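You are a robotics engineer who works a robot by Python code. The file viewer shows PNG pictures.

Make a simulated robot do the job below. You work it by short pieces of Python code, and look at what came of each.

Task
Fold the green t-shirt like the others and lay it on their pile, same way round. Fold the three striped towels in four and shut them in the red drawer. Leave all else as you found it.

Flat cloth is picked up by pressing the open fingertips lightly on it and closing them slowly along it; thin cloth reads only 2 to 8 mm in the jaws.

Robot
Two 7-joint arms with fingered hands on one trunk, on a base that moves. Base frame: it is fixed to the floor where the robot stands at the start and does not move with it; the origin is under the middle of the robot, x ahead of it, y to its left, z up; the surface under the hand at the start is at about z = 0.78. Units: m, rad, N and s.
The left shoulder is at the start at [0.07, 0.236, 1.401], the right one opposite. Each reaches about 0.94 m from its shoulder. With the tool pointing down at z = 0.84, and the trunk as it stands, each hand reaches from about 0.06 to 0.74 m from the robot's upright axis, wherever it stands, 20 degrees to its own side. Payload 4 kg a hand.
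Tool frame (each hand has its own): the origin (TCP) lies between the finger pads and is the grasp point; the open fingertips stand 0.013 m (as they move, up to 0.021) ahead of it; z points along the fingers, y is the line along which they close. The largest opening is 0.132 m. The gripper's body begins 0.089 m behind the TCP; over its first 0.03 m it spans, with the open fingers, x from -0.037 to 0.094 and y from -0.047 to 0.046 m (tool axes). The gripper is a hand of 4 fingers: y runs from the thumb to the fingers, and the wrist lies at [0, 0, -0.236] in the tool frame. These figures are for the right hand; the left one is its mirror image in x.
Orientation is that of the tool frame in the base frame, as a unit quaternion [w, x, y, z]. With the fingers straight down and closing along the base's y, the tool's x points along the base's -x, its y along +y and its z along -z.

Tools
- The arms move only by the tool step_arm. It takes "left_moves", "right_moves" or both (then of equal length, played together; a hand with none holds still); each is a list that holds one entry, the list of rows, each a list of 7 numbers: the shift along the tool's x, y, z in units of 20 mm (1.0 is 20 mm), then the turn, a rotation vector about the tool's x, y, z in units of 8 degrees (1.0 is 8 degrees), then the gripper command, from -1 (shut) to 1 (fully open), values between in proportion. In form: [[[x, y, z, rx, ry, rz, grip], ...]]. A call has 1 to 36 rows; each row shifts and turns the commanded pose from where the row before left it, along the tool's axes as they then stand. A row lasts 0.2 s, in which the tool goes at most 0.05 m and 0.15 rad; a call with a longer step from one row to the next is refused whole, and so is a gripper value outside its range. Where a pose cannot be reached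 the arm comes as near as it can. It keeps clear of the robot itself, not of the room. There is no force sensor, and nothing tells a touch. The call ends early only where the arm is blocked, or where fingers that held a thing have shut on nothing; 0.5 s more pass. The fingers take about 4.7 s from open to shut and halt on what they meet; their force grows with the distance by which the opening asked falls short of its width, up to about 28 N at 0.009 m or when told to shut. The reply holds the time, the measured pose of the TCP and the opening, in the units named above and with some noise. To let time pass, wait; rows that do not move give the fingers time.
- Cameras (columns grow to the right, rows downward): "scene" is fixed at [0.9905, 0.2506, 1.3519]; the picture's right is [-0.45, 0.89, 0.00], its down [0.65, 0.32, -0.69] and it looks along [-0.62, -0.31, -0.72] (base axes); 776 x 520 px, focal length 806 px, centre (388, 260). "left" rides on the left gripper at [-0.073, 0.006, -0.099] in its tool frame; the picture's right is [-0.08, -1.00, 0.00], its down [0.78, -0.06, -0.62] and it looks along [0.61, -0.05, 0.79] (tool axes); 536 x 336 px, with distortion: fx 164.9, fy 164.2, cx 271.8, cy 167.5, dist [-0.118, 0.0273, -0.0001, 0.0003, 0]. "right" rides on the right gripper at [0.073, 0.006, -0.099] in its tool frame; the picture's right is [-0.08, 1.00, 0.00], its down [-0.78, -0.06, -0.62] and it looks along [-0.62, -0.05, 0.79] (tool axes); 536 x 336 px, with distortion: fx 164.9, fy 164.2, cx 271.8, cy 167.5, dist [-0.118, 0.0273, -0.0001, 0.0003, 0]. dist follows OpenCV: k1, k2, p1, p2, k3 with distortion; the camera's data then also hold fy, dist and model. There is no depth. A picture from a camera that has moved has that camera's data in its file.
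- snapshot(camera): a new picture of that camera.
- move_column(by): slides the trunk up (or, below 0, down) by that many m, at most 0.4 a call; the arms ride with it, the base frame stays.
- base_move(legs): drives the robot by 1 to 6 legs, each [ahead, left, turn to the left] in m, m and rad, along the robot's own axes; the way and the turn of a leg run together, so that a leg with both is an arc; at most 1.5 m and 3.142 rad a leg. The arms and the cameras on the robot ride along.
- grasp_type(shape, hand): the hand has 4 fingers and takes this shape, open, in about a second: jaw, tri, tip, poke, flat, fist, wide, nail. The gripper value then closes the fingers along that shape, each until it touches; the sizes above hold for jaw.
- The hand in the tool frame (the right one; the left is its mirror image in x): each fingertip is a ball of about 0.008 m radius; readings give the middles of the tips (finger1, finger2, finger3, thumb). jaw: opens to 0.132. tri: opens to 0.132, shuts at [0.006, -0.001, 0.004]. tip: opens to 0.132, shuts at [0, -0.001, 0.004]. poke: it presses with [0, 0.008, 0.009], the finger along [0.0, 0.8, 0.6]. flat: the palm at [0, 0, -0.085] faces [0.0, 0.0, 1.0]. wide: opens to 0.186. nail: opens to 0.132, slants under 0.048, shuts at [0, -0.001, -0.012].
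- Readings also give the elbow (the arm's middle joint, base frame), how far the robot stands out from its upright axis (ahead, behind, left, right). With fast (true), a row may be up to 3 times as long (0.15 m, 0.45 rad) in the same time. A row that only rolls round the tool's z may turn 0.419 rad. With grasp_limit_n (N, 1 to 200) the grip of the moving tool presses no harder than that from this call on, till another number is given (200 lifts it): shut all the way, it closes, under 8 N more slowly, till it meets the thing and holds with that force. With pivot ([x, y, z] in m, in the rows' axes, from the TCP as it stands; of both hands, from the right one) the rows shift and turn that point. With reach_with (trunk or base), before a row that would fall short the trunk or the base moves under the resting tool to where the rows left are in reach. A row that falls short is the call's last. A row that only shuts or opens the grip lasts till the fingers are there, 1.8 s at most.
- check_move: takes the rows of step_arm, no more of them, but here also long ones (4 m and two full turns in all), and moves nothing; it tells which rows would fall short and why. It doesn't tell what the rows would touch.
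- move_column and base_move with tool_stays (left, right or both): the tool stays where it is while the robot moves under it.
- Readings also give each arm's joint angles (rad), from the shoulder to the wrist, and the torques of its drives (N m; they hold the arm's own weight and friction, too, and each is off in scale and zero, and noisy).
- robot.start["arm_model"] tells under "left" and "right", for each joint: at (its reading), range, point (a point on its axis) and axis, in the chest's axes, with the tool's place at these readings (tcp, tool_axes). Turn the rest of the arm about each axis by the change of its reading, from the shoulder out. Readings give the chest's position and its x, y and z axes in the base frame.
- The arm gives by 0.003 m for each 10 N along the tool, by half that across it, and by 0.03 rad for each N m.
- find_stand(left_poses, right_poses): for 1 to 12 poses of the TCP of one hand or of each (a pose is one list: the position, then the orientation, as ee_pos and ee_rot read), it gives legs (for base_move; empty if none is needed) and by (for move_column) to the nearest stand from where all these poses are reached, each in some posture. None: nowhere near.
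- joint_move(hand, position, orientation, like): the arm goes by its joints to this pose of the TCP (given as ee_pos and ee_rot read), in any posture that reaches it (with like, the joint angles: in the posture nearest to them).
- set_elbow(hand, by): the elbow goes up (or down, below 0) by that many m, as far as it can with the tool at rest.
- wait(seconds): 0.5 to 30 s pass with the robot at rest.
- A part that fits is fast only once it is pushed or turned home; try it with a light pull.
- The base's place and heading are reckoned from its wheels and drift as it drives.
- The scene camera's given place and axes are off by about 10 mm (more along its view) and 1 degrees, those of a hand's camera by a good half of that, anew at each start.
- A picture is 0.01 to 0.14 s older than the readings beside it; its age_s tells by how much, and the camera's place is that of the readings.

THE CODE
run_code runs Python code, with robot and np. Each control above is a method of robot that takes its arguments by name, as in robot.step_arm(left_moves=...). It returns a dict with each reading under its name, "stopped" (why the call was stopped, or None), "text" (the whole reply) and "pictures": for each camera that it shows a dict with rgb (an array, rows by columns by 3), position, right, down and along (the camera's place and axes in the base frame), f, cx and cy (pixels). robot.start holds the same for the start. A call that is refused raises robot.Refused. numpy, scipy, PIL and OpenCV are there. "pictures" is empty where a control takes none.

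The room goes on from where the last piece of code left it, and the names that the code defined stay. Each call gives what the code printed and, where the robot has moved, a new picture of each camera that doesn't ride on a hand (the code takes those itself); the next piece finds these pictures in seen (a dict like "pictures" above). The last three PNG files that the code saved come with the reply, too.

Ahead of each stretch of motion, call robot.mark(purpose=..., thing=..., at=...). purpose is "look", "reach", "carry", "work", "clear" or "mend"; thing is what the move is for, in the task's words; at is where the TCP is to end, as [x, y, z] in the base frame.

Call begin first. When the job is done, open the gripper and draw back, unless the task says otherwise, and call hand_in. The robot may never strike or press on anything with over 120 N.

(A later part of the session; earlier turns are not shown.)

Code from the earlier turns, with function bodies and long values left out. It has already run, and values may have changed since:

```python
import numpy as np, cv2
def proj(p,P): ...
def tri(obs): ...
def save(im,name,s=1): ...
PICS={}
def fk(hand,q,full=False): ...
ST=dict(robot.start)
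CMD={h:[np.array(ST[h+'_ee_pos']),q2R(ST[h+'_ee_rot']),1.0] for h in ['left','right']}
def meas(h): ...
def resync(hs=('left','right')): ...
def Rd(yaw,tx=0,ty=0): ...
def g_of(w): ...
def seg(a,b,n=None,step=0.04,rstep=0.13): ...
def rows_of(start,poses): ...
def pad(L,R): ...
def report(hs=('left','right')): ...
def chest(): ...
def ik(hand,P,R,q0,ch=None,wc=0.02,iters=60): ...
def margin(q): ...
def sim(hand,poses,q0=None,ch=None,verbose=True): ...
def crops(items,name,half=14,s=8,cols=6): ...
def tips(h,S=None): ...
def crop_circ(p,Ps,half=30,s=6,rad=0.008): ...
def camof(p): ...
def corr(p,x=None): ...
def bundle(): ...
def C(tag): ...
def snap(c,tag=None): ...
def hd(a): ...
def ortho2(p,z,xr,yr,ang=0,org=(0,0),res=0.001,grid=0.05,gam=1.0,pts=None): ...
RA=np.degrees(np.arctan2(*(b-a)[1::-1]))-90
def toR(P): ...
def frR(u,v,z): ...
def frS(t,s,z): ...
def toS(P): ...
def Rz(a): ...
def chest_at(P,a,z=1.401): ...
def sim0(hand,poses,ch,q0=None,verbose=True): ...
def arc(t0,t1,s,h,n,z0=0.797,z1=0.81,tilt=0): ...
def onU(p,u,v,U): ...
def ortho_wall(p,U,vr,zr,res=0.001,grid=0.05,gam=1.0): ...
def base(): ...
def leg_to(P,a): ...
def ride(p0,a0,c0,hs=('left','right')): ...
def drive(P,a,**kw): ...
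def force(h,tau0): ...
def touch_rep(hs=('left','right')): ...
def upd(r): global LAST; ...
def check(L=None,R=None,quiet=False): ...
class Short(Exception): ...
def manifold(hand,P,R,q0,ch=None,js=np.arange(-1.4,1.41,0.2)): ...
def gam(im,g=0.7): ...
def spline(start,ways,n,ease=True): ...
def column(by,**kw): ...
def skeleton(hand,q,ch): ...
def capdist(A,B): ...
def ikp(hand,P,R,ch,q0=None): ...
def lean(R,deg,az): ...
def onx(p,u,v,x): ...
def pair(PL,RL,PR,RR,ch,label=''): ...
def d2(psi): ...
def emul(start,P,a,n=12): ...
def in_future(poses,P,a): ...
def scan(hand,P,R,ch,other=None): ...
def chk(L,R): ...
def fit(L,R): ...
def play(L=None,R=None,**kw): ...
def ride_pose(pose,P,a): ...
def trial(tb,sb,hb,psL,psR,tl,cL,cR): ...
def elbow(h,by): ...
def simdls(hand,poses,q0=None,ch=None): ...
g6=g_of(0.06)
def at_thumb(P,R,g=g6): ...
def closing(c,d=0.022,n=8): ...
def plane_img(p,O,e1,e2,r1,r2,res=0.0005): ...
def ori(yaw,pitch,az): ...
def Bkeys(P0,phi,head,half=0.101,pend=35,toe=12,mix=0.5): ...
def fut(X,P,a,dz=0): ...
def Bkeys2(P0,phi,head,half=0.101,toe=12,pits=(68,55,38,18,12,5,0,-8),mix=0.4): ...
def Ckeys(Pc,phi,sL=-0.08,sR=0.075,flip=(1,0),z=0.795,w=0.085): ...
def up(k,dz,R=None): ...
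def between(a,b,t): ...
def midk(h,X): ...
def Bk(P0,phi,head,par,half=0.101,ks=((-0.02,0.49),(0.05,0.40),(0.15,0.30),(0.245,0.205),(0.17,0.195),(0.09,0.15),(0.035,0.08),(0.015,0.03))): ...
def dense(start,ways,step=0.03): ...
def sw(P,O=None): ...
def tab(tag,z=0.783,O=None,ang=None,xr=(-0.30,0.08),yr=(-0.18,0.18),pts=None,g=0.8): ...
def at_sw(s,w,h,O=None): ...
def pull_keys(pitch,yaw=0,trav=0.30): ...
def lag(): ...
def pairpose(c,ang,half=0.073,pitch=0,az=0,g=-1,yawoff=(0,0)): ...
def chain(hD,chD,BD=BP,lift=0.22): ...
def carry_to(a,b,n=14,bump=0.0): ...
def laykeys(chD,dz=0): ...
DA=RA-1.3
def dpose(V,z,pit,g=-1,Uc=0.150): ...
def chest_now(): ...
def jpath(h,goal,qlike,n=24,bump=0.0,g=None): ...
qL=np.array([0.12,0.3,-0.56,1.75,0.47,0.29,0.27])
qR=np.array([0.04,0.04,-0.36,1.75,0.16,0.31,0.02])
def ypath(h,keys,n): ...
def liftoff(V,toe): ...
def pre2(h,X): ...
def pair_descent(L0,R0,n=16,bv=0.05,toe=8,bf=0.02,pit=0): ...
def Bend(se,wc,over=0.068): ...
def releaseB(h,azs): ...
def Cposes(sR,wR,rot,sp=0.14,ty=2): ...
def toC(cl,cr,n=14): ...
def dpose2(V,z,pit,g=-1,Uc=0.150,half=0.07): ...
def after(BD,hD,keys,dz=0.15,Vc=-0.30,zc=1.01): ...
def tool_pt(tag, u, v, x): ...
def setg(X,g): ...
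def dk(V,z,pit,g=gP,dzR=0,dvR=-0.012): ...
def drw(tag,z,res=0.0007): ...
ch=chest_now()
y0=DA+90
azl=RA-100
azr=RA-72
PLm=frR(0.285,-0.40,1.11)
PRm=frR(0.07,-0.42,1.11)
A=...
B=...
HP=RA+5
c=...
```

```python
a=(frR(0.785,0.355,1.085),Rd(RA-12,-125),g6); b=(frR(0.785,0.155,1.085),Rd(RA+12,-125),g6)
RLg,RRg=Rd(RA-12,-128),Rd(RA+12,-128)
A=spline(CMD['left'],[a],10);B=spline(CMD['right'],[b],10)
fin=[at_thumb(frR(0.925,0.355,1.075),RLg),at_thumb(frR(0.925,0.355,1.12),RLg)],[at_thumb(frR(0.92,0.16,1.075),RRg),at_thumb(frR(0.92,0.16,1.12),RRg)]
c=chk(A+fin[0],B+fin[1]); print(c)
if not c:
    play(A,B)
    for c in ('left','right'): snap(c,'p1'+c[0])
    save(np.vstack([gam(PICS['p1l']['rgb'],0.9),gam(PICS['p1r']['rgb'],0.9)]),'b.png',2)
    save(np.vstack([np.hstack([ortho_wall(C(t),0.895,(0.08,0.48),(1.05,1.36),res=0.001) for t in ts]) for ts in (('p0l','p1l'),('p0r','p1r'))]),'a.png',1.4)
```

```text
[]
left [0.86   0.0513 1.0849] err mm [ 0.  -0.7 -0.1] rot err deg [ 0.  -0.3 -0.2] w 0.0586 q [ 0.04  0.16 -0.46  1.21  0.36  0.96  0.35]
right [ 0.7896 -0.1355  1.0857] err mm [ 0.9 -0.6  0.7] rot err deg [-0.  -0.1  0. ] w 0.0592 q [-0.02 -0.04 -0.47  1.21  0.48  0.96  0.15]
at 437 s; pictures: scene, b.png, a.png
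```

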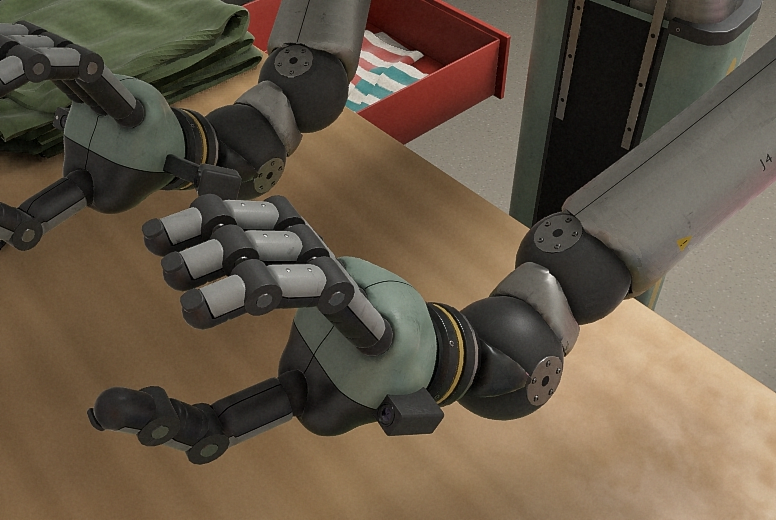

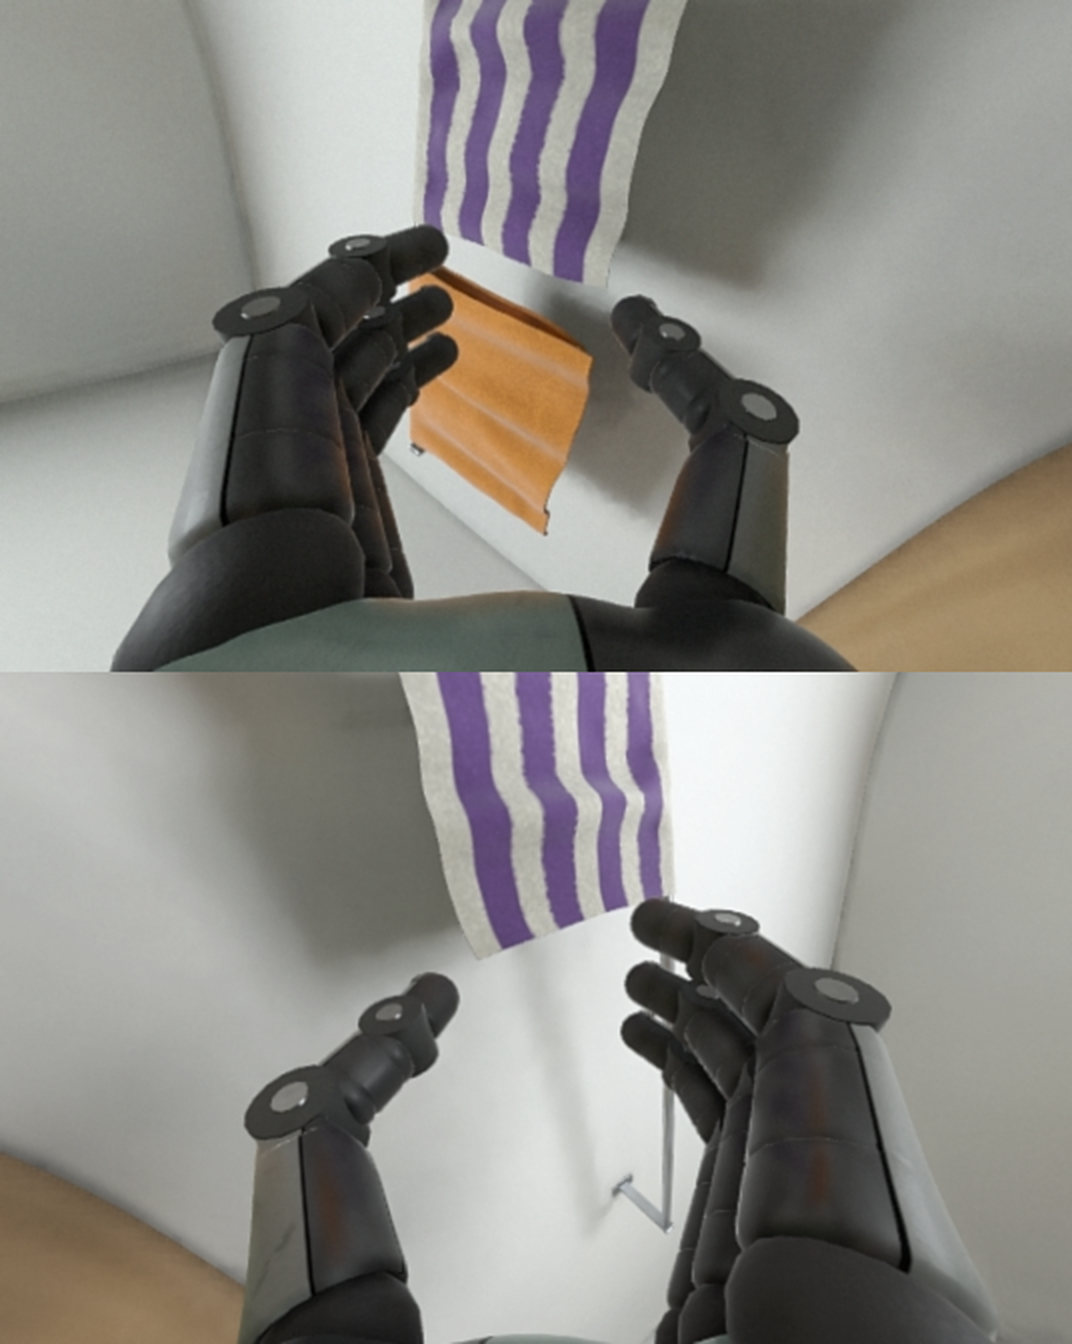

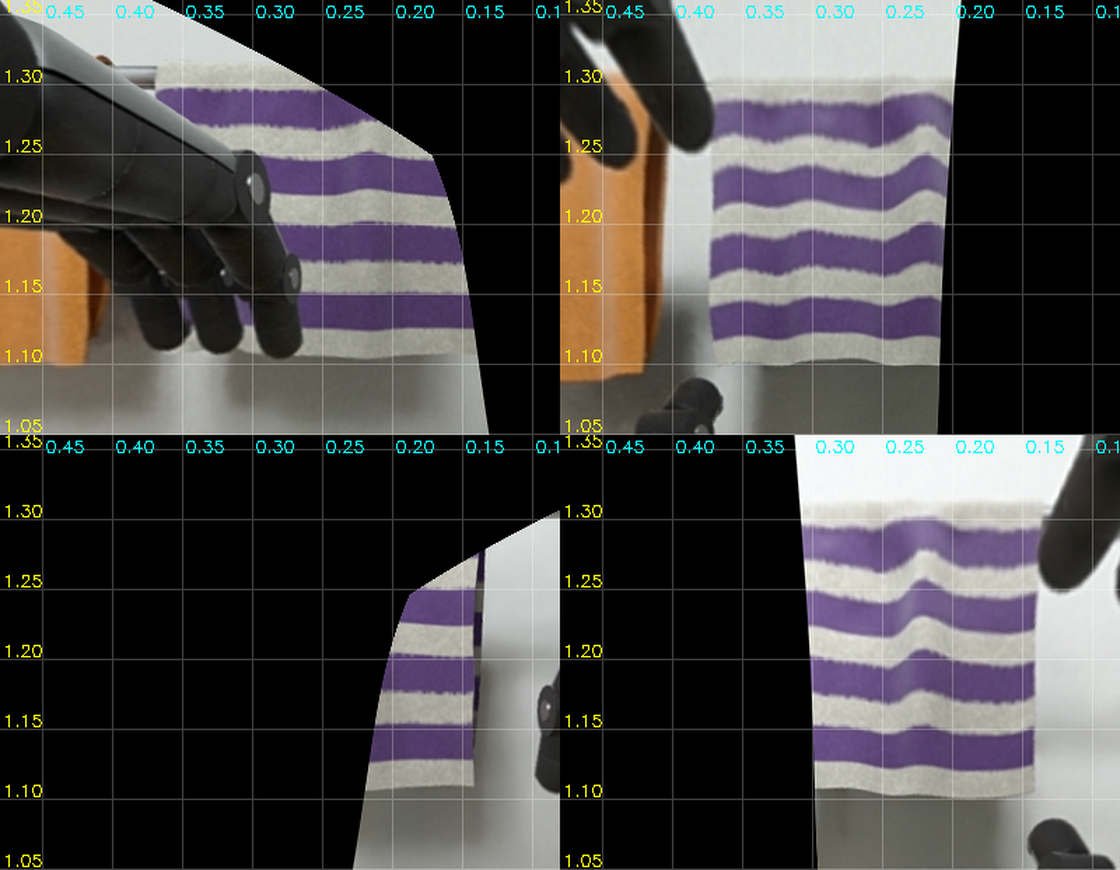

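```python
X_,e=tri([(C('p0r'),326,76),(C('p1r'),238,144)]); print(toR(X_),e)
a=at_thumb(frR(0.913,0.355,1.075),RLg); b=at_thumb(frR(0.912,0.160,1.078),RRg)
play(spline(CMD['left'],[a],7),spline(CMD['right'],[b],7))
for c in ('left','right'): snap(c,'p2'+c[0])
save(np.vstack([gam(PICS['p2l']['rgb'],0.9),gam(PICS['p2r']['rgb'],0.9)]),'b.png',2)
```

```text
[0.901 0.141 1.108] [array([-0.7,  0.8]), array([ 0.3, -0.9])]
left [0.9575 0.0199 1.1039] err mm [ 0.1 -0.8  0. ] rot err deg [-0.1  0.3 -0.2] w 0.0586 q [ 0.36  0.04 -0.39  0.8   0.29  1.08  0.37]
right [ 0.8835 -0.1711  1.1077] err mm [0.4 0.3 0.8] rot err deg [ 0.2 -0.2  0. ] w 0.0592 q [ 0.28 -0.11 -0.35  0.88  0.41  1.05  0.19]
at 439 s; pictures: scene, b.png
```

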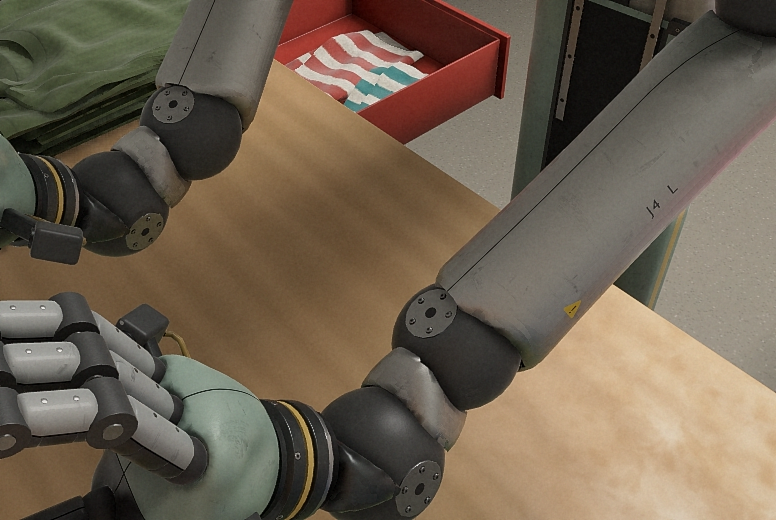

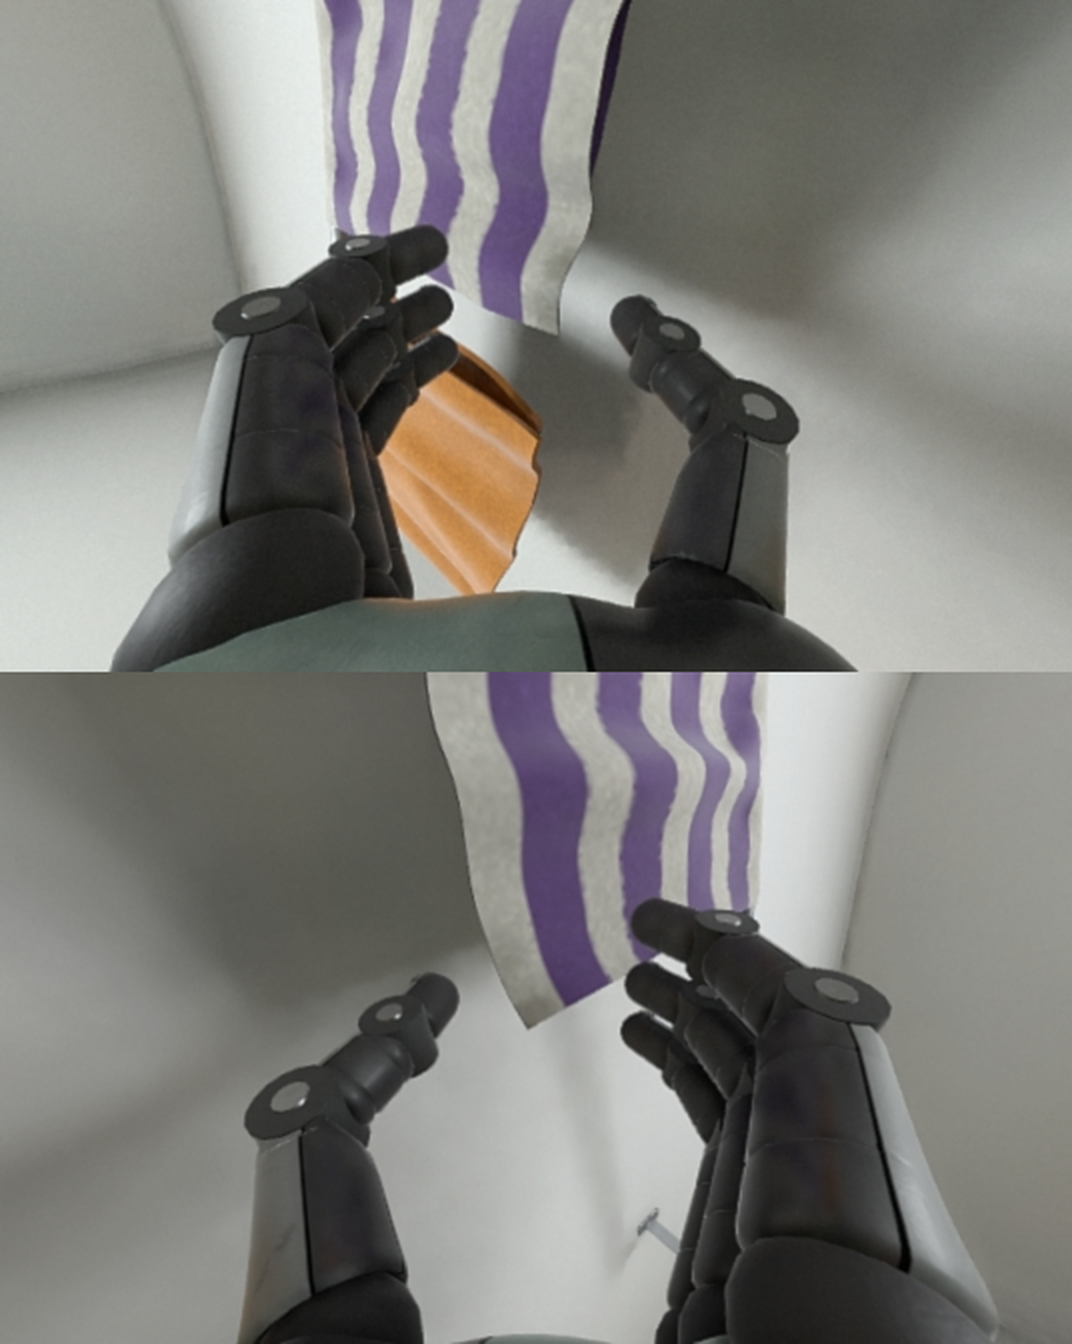

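```python
obs=[[('p1l',303,143),('p2l',279,167.5)],[('p1l',291,141),('p2l',260,161)],[('p0r',326,75.5),('p1r',238,143.5),('p2r',263.5,178.5)],[('p0r',341.5,75.5),('p1r',251,139),('p2r',282.5,167.5)]]
crops([x for o in obs for x in o],'a.png',half=12,s=9,cols=5)
for o in obs:
    X_,e=tri([(C(t),u,v) for t,u,v in o]); print(toR(X_),e)
for h in ('left','right'): print(h,[toR(x) for x in tips(h)])
```

```text
[0.906 0.371 1.102] [array([0.3, 0.3]), array([-0.5, -0.6])]
[0.904 0.374 1.121] [array([-0.1, -0.1]), array([0.1, 0.2])]
[0.897 0.141 1.107] [array([-1.6,  1. ]), array([1. , 0.1]), array([-0.4, -2.5])]
[0.896 0.141 1.126] [array([-1.5,  1.1]), array([ 0.8, -0.3]), array([-0.3, -1.7])]
left [array([0.863, 0.342, 1.137]), array([0.869, 0.364, 1.137]), array([0.874, 0.387, 1.136]), array([0.914, 0.354, 1.076])]
right [array([0.862, 0.173, 1.141]), array([0.868, 0.151, 1.14 ]), array([0.872, 0.129, 1.141]), array([0.913, 0.16 , 1.079])]
at 439 s; pictures: a.png
```

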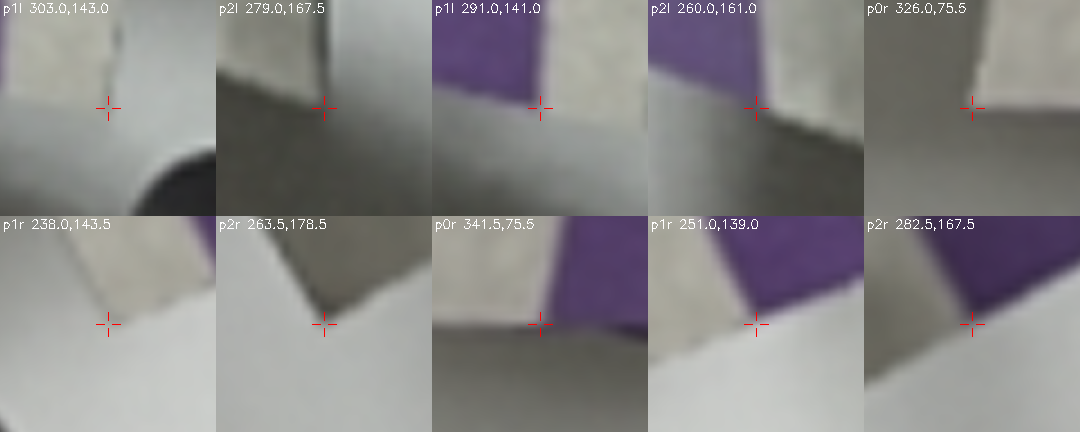

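```python
a0=at_thumb(frR(0.919,0.352,1.088),RLg); b0=at_thumb(frR(0.913,0.161,1.092),RRg)
a=at_thumb(frR(0.920,0.352,1.117),RLg); b=at_thumb(frR(0.914,0.161,1.121),RRg)
play([a0]+seg(a0,a,n=3),[b0]+seg(b0,b,n=3))
for c in ('left','right'): snap(c,'p3'+c[0])
save(np.vstack([gam(PICS['p3l']['rgb'][60:260,130:410],0.8),gam(PICS['p3r']['rgb'][60:260,130:410],0.8)]),'b.png',3.2)
```

```text
left [0.9629 0.0148 1.1455] err mm [ 0.  -0.6 -0.4] rot err deg [ 0.1 -0.1 -0.2] w 0.0586 q [ 0.32  0.09 -0.42  1.    0.29  0.93  0.36]
right [ 0.8856 -0.1718  1.1503] err mm [ 0.3 -0.6  0.4] rot err deg [ 0.1 -0.1  0.1] w 0.0592 q [ 0.23 -0.06 -0.4   1.09  0.42  0.88  0.17]
at 441 s; pictures: scene, b.png
```

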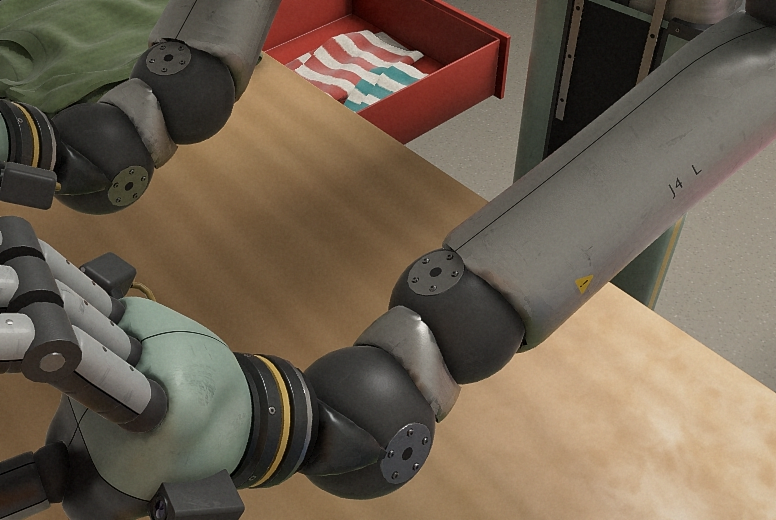

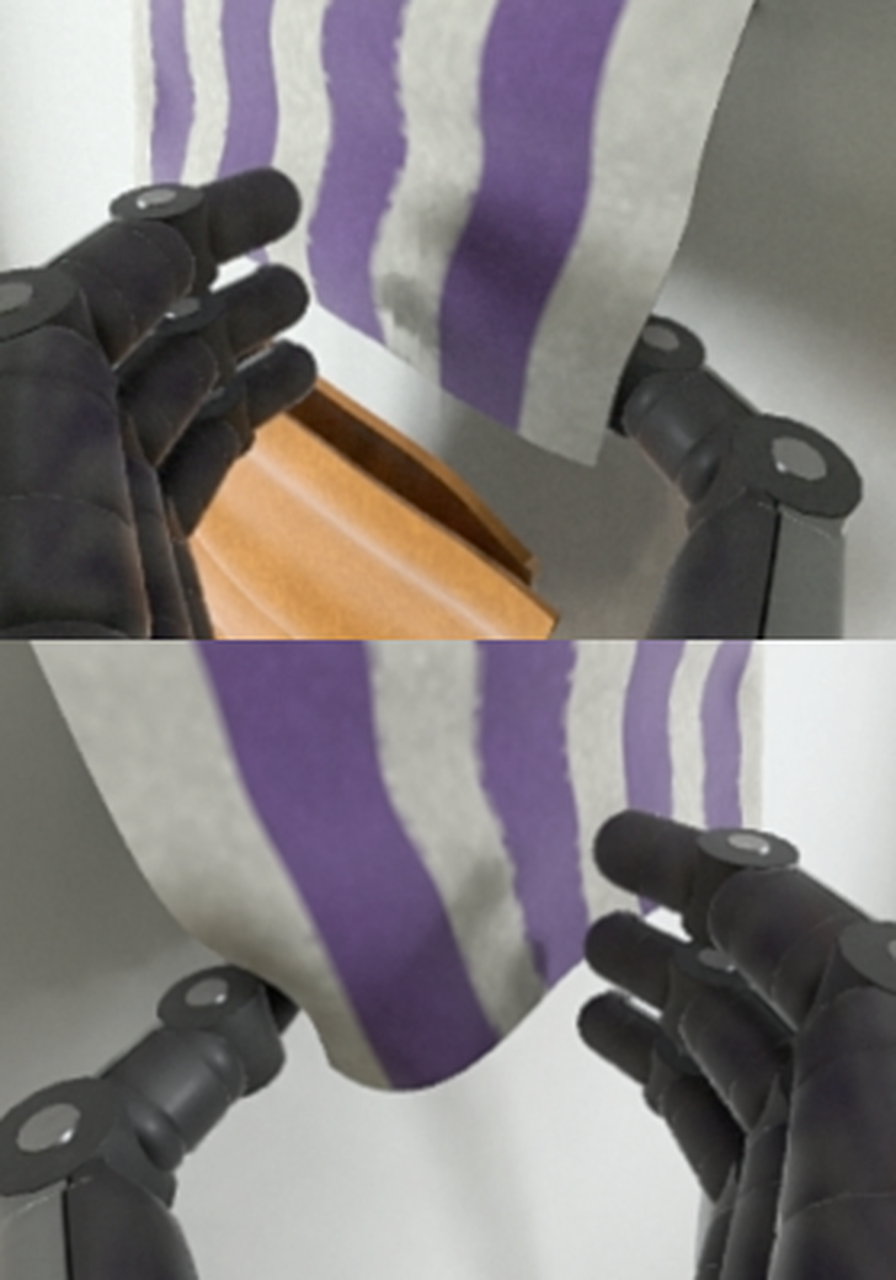

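```python
robot.mark(purpose='mend',thing='purple striped towel',at=[float(x) for x in b[0]])
X=[at_thumb(frR(u,0.161,z),RRg) for u,z in ((0.912,1.106),(0.913,1.090),(0.919,1.085),(0.923,1.092),(0.923,1.104),(0.922,1.114),(0.920,1.122))]
play(None,X)
snap('right','p4r'); save(gam(PICS['p4r']['rgb'][60:260,130:410],0.8),'b.png',3.2)
```

```text
right [ 0.8916 -0.1737  1.1514] err mm [ 0.7 -0.4  0.5] rot err deg [ 0.1 -0.2  0.2] w 0.0592 q [ 0.25 -0.07 -0.4   1.07  0.41  0.89  0.17]
at 443 s; pictures: scene, b.png
```

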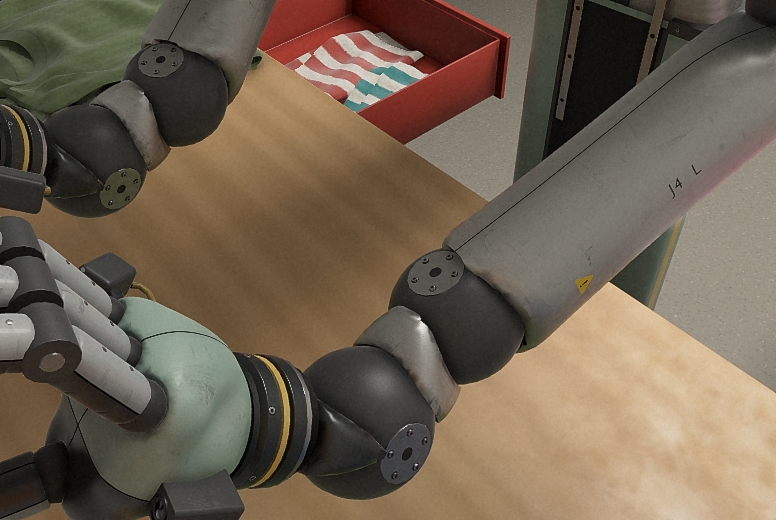

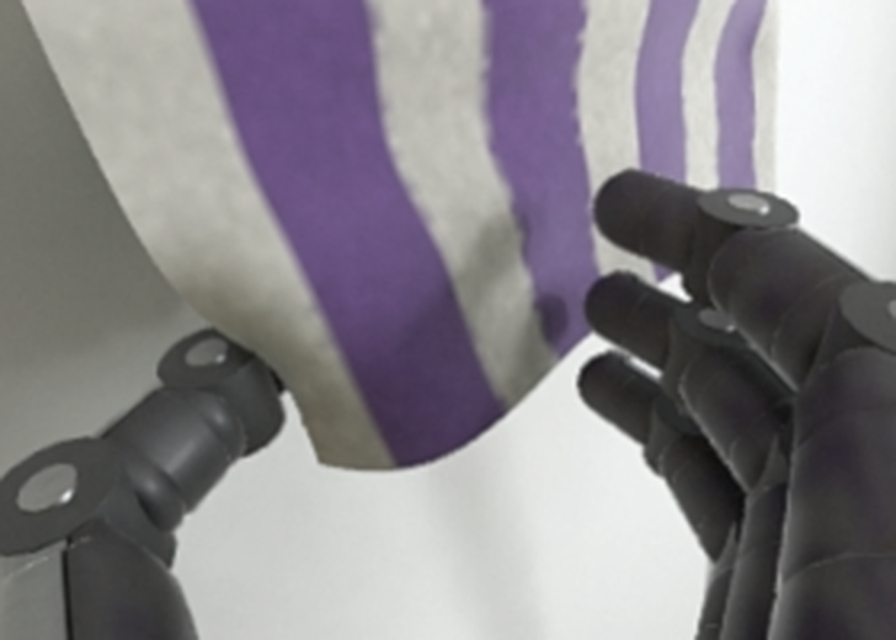

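```python
robot.mark(purpose='carry',thing='purple striped towel',at=[float(x) for x in frR(0.78,0.255,1.70)])
play(closing(CMD['left']),closing(CMD['right']))
VL,VR=toR(CMD['left'][0])[1],toR(CMD['right'][0])[1]; print(VL,VR)
play(spline(CMD['left'],[(frR(0.825,VL,1.16),Rd(RA-12,-120),-1)],6),spline(CMD['right'],[(frR(0.825,VR,1.16),Rd(RA+12,-120),-1)],6))
for c in ('left','right'): snap(c,'p5'+c[0])
save(np.vstack([gam(PICS['p5l']['rgb'],0.8),gam(PICS['p5r']['rgb'],0.8)]),'b.png',2)
```

```text
left [0.9741 0.0072 1.1293] err mm [-0.2 -0.9  0.8] rot err deg [ 0.1 -0.1 -0.3] w 0.0 q [ 0.39  0.04 -0.4   0.84  0.28  1.02  0.36]
right [ 0.9037 -0.176   1.134 ] err mm [-0.6 -0.6  0.5] rot err deg [ 0.1 -0.1  0.1] w 0.0 q [ 0.31 -0.1  -0.36  0.92  0.39  0.97  0.18]
0.355 0.158
left [0.8961 0.037  1.1599] err mm [-1.2 -0.7 -0.1] rot err deg [ 0.1 -0.  -0.2] w 0.0 q [ 0.06  0.26 -0.5   1.5   0.34  0.59  0.34]
right [ 0.8265 -0.1458  1.1609] err mm [-0.7  0.5  0.9] rot err deg [ 0.  -0.1  0.1] w 0.0 q [ 0.    0.05 -0.53  1.51  0.46  0.59  0.09]
at 448 s; pictures: scene, b.png
```

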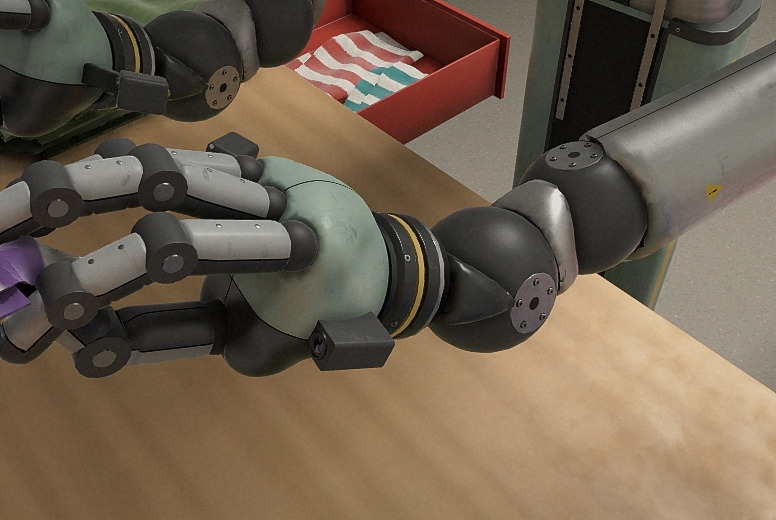

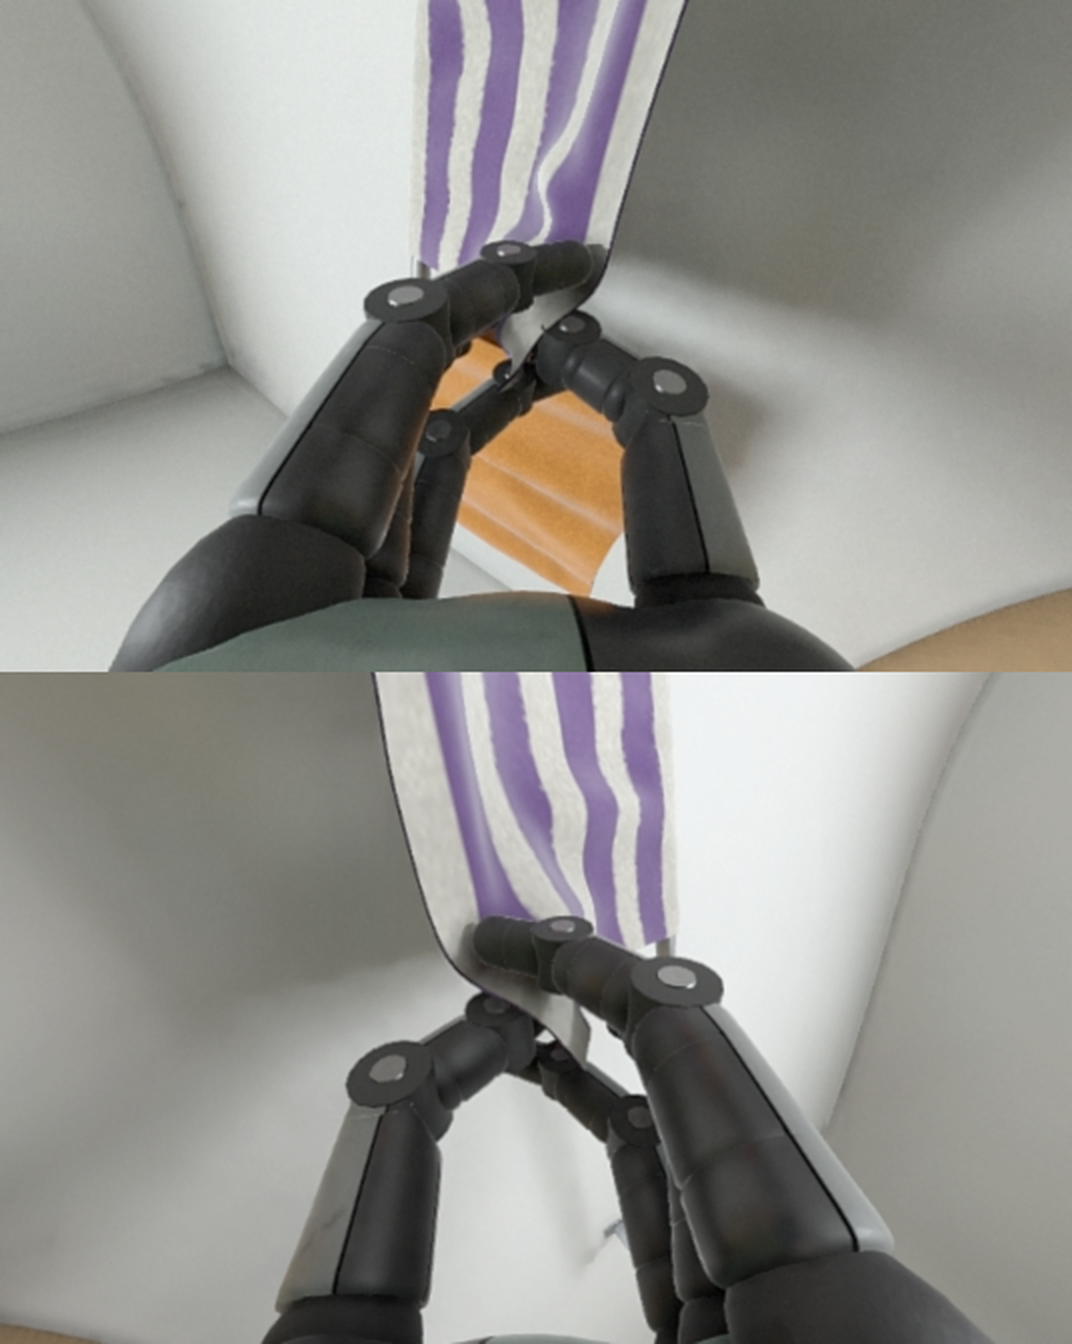

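```python
def liftoff(V,toe):
    return [(frR(0.80,V,1.26),Rd(RA+toe,-108),-1),(frR(0.80,V,1.42),Rd(RA+toe,-103),-1),(frR(0.795,V,1.57),Rd(RA+toe,-105),-1),(frR(0.78,V,1.70),Rd(RA+toe,-108),-1)]
A=spline(CMD['left'],liftoff(VL,-12),20); B=spline(CMD['right'],liftoff(VR,12),20)
c=chk(A,B); print(c,np.round(simdls('left',A)[-1],2),np.round(simdls('right',B)[-1],2))
k=next(i for i,a in enumerate(A) if a[0][2]>1.29)
if not c:
    play(A[:k+1],B[:k+1])
    for c in ('left','right'): snap(c,'p6'+c[0])
    save(np.vstack([gam(PICS['p6l']['rgb'],0.8),gam(PICS['p6r']['rgb'],0.8)]),'b.png',1.7)
```

```text
[] [ 1.12  0.42 -0.19  2.21 -0.94 -1.03  1.44] [ 1.05 -0.4  -0.49  2.17  1.38 -1.04 -1.25]
left [0.8724 0.0462 1.3086] err mm [-1.6 -0.5 -1.1] rot err deg [-0.   0.2 -0.1] w 0.0 q [ 0.02  0.44 -0.43  2.15  0.24 -0.19  0.31]
right [ 0.803  -0.1365  1.3099] err mm [-0.8  0.9  0.2] rot err deg [ 0.2 -0.2  0. ] w 0.0 q [-0.04  0.07 -0.57  2.15  0.46 -0.17 -0.19]
at 450 s; pictures: scene, b.png
```

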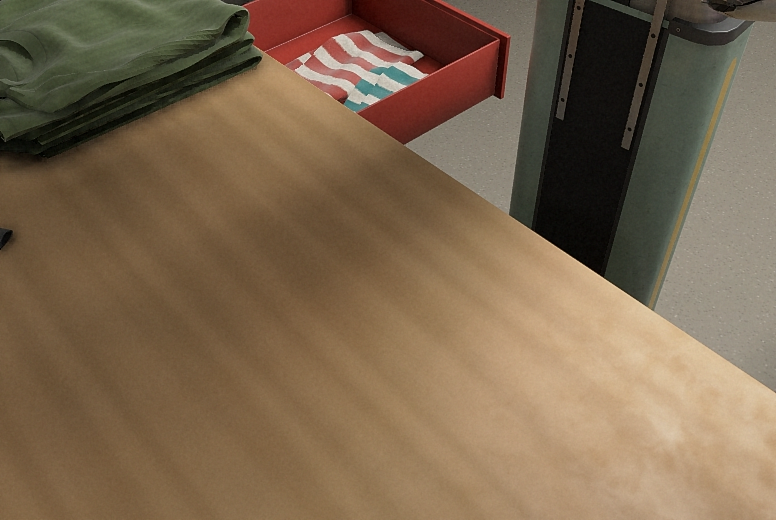

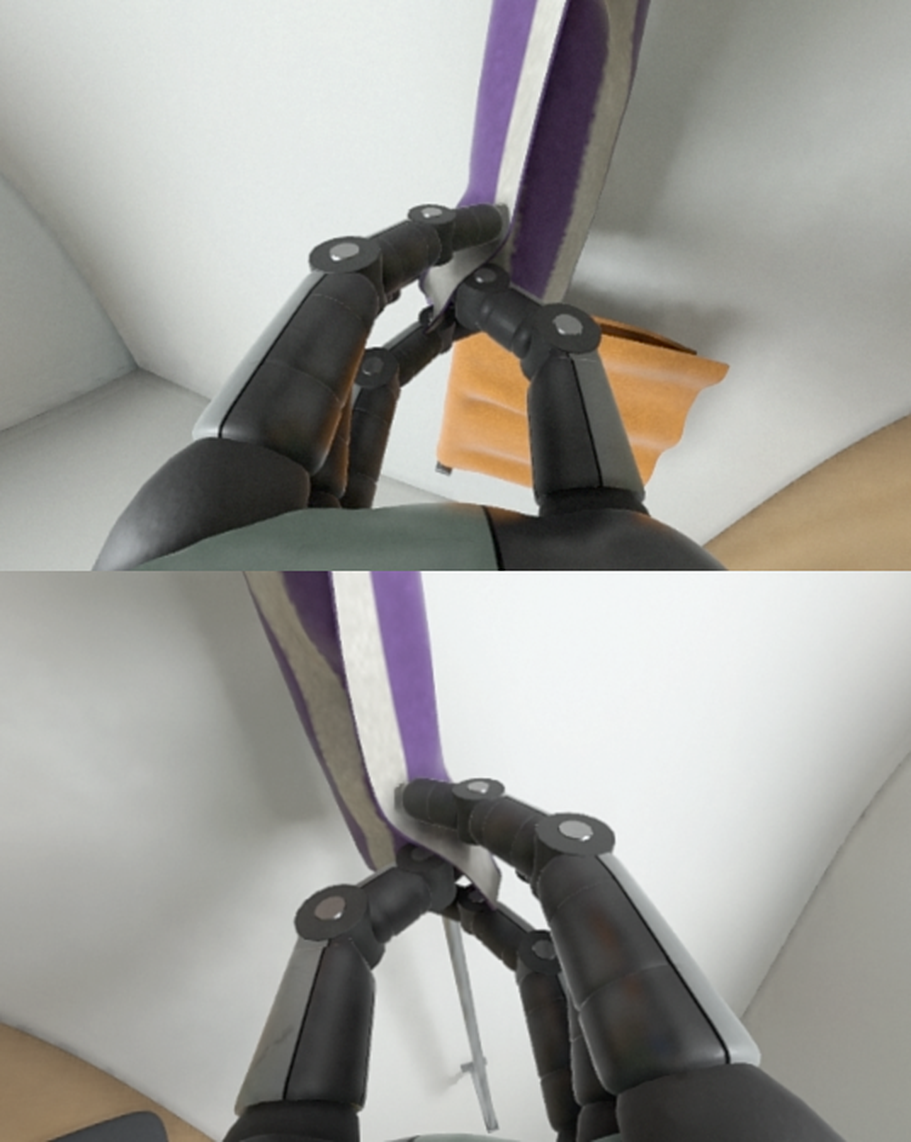

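```python
X_,e=tri([(C('t1l'),297,162),(C('t2l'),265,200),(C('t3l'),289,224)]); print('back right corner',toR(X_),e)
X_,e=tri([(C('t1l'),297,168),(C('t2l'),260,216),(C('t3l'),287,246)]); print('front right corner',toR(X_),e)
def thumb_off(w): return np.array([0,-0.009-w/2,0.003])
def at_th(u,v,z,Rm,w): return (frR(u,v,z)-Rm@thumb_off(max(w,0)),Rm,g_of(w) if w>0 else -1)
vl,vr=0.352,0.161
a=(frR(0.878,VL,1.132),RLg,-1); b=(frR(0.878,VR,1.136),RRg,-1)
robot.mark(purpose='mend',thing='purple striped towel',at=[float(x) for x in (a[0]+b[0])/2])
play(spline(CMD['left'],[(frR(0.835,VL,1.18),Rd(RA-12,-120),-1),a],9),spline(CMD['right'],[(frR(0.835,VR,1.18),Rd(RA+12,-120),-1),b],9))
print([toR(tips(h)[3]) for h in CMD])
for c in ('left','right'): snap(c,'p7'+c[0])
save(np.vstack([gam(PICS['p7l']['rgb'][60:260,130:410],0.7),gam(PICS['p7r']['rgb'][60:260,130:410],0.7)]),'b.png',3.2)
```

```text
back right corner [0.925 0.146 1.117] [array([-0. , -0.2]), array([0.1, 0.7]), array([-0.1, -0.5])]
front right corner [0.9   0.144 1.103] [array([0.7, 0.1]), array([-0.6,  0.4]), array([-0.4, -0.9])]
left [0.9453 0.0187 1.1326] err mm [-1.6 -0.2  0.6] rot err deg [ 0.1 -0.1 -0.2] w 0.0 q [ 0.29  0.09 -0.44  1.01  0.34  0.95  0.38]
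right [ 0.8757 -0.1648  1.1373] err mm [-1.   0.4  1.3] rot err deg [ 0.1 -0.3  0.1] w 0.0 q [ 0.22 -0.07 -0.41  1.06  0.43  0.93  0.18]
[array([0.877, 0.354, 1.134]), array([0.878, 0.158, 1.138])]
at 453 s; pictures: scene, b.png
```

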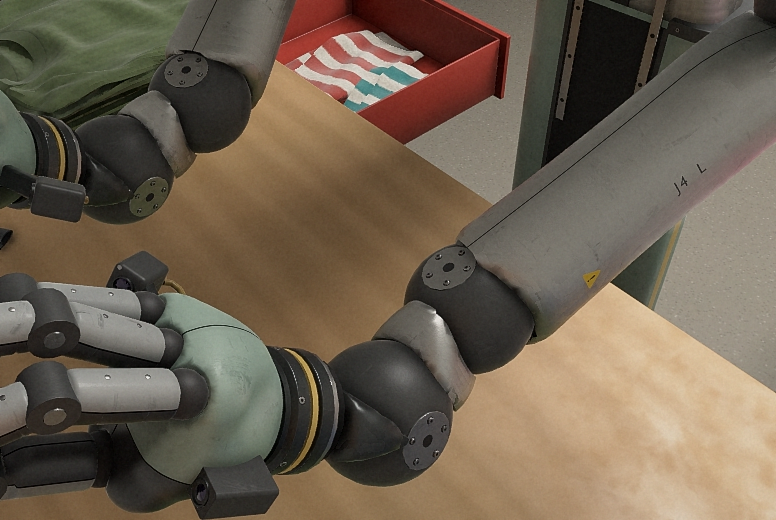

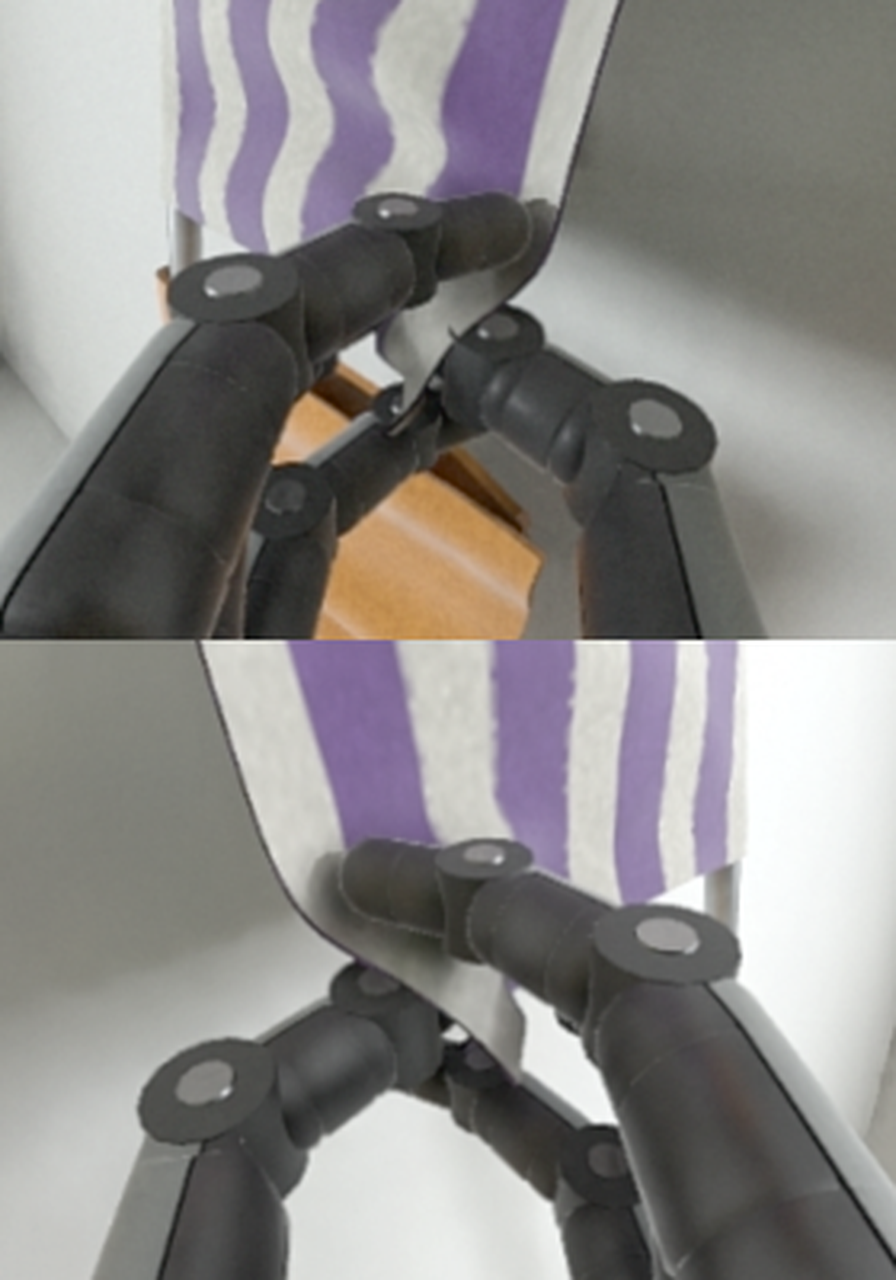

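```python
def th_pose(h,u,z,w):
    Rm=RLg if h=='left' else RRg; return at_th(u,vl if h=='left' else vr,z,Rm,w)
A=[th_pose('left',0.878,1.132,w) for w in (0.008,0.014,0.02,0.026,0.032,0.038,0.04)]+[th_pose('left',0.878,z,0.04) for z in (1.127,1.122,1.118)]
B=[th_pose('right',0.878,1.136,w) for w in (0.008,0.014,0.02,0.026,0.032,0.038,0.04)]+[th_pose('right',0.878,z,0.04) for z in (1.131,1.126,1.122)]
play(A,B)
print([toR(tips(h)[3]) for h in CMD])
def look2(t):
    for c in ('left','right'): snap(c,t+c[0])
    save(np.vstack([gam(PICS[t+'l']['rgb'][20:240,130:430],0.7),gam(PICS[t+'r']['rgb'][20:240,110:410],0.7)]),'b.png',3)
look2('p8')
```

```text
left [0.9284 0.0268 1.1388] err mm [-0.4 -0.2 -0.2] rot err deg [ 0.1 -0.  -0. ] w 0.0384 q [ 0.22  0.13 -0.45  1.13  0.35  0.91  0.37]
right [ 0.8572 -0.1588  1.1438] err mm [-0.6  0.5  0.8] rot err deg [ 0.  -0.2  0.1] w 0.0391 q [ 0.15 -0.05 -0.44  1.17  0.44  0.89  0.16]
[array([0.879, 0.352, 1.117]), array([0.878, 0.161, 1.123])]
at 457 s; pictures: scene, b.png
```

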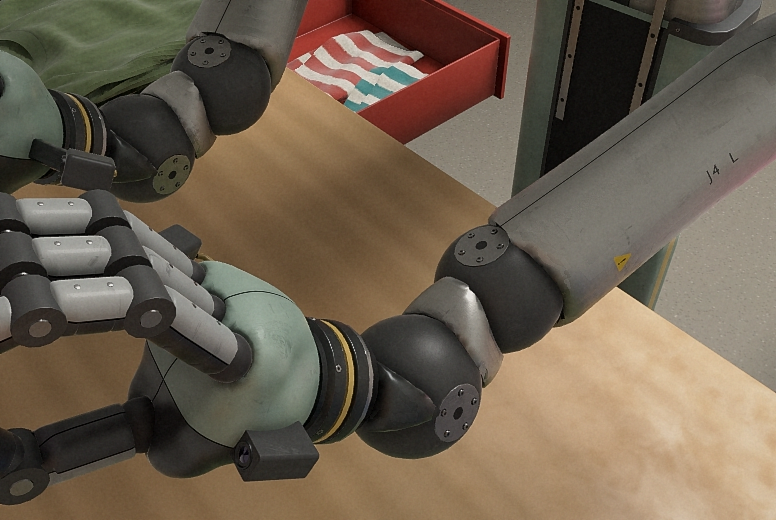

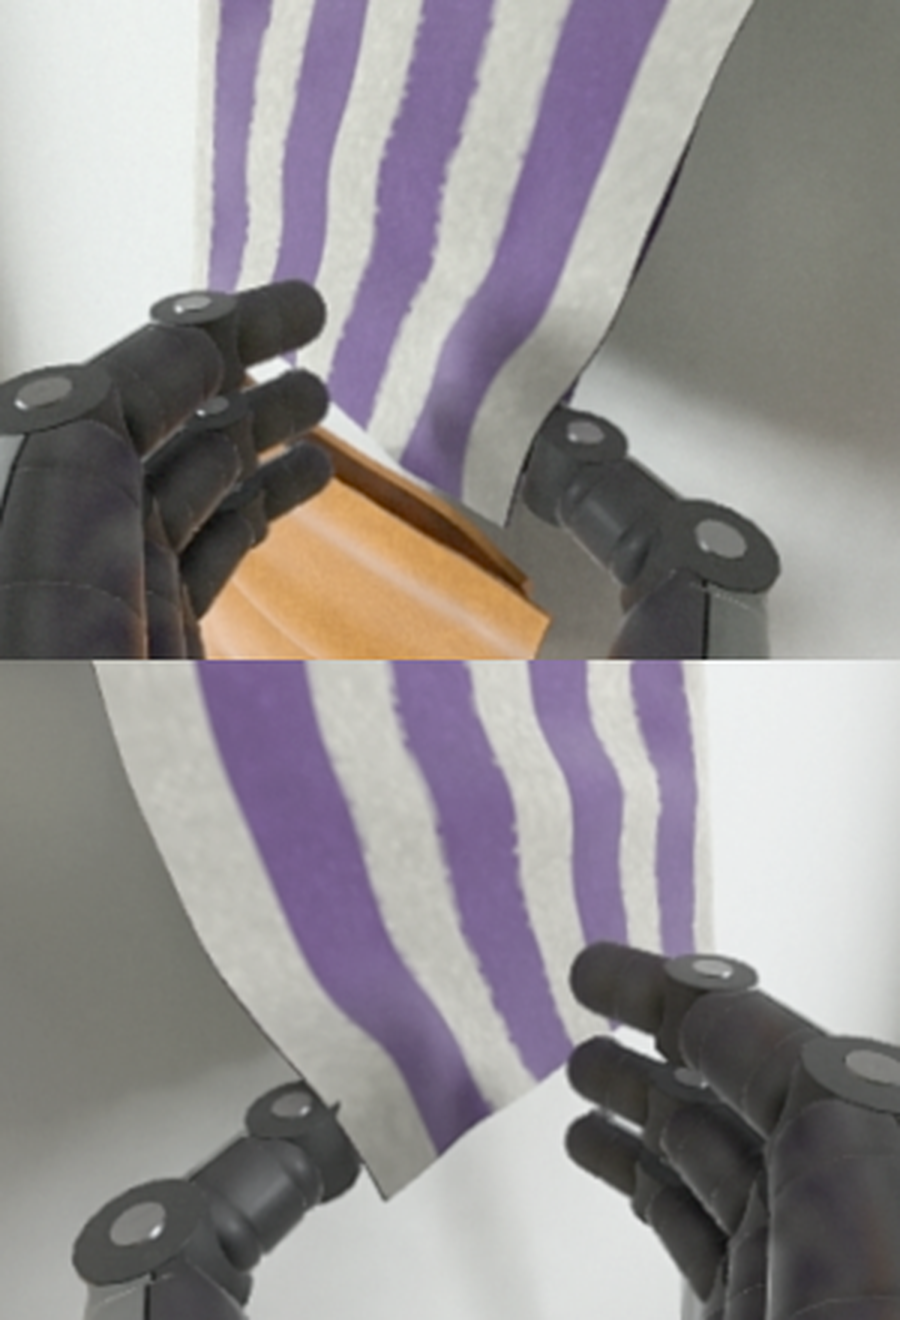

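```python
zl,zr=1.112,1.116
play([th_pose('left',0.878,z,0.04) for z in (1.115,zl)],[th_pose('right',0.878,z,0.04) for z in (1.119,zr)],quiet=True)
print([toR(tips(h)[3]) for h in CMD]); look2('p9')
```

```text
[array([0.879, 0.352, 1.111]), array([0.879, 0.161, 1.116])]
at 459 s; pictures: scene, b.png
```

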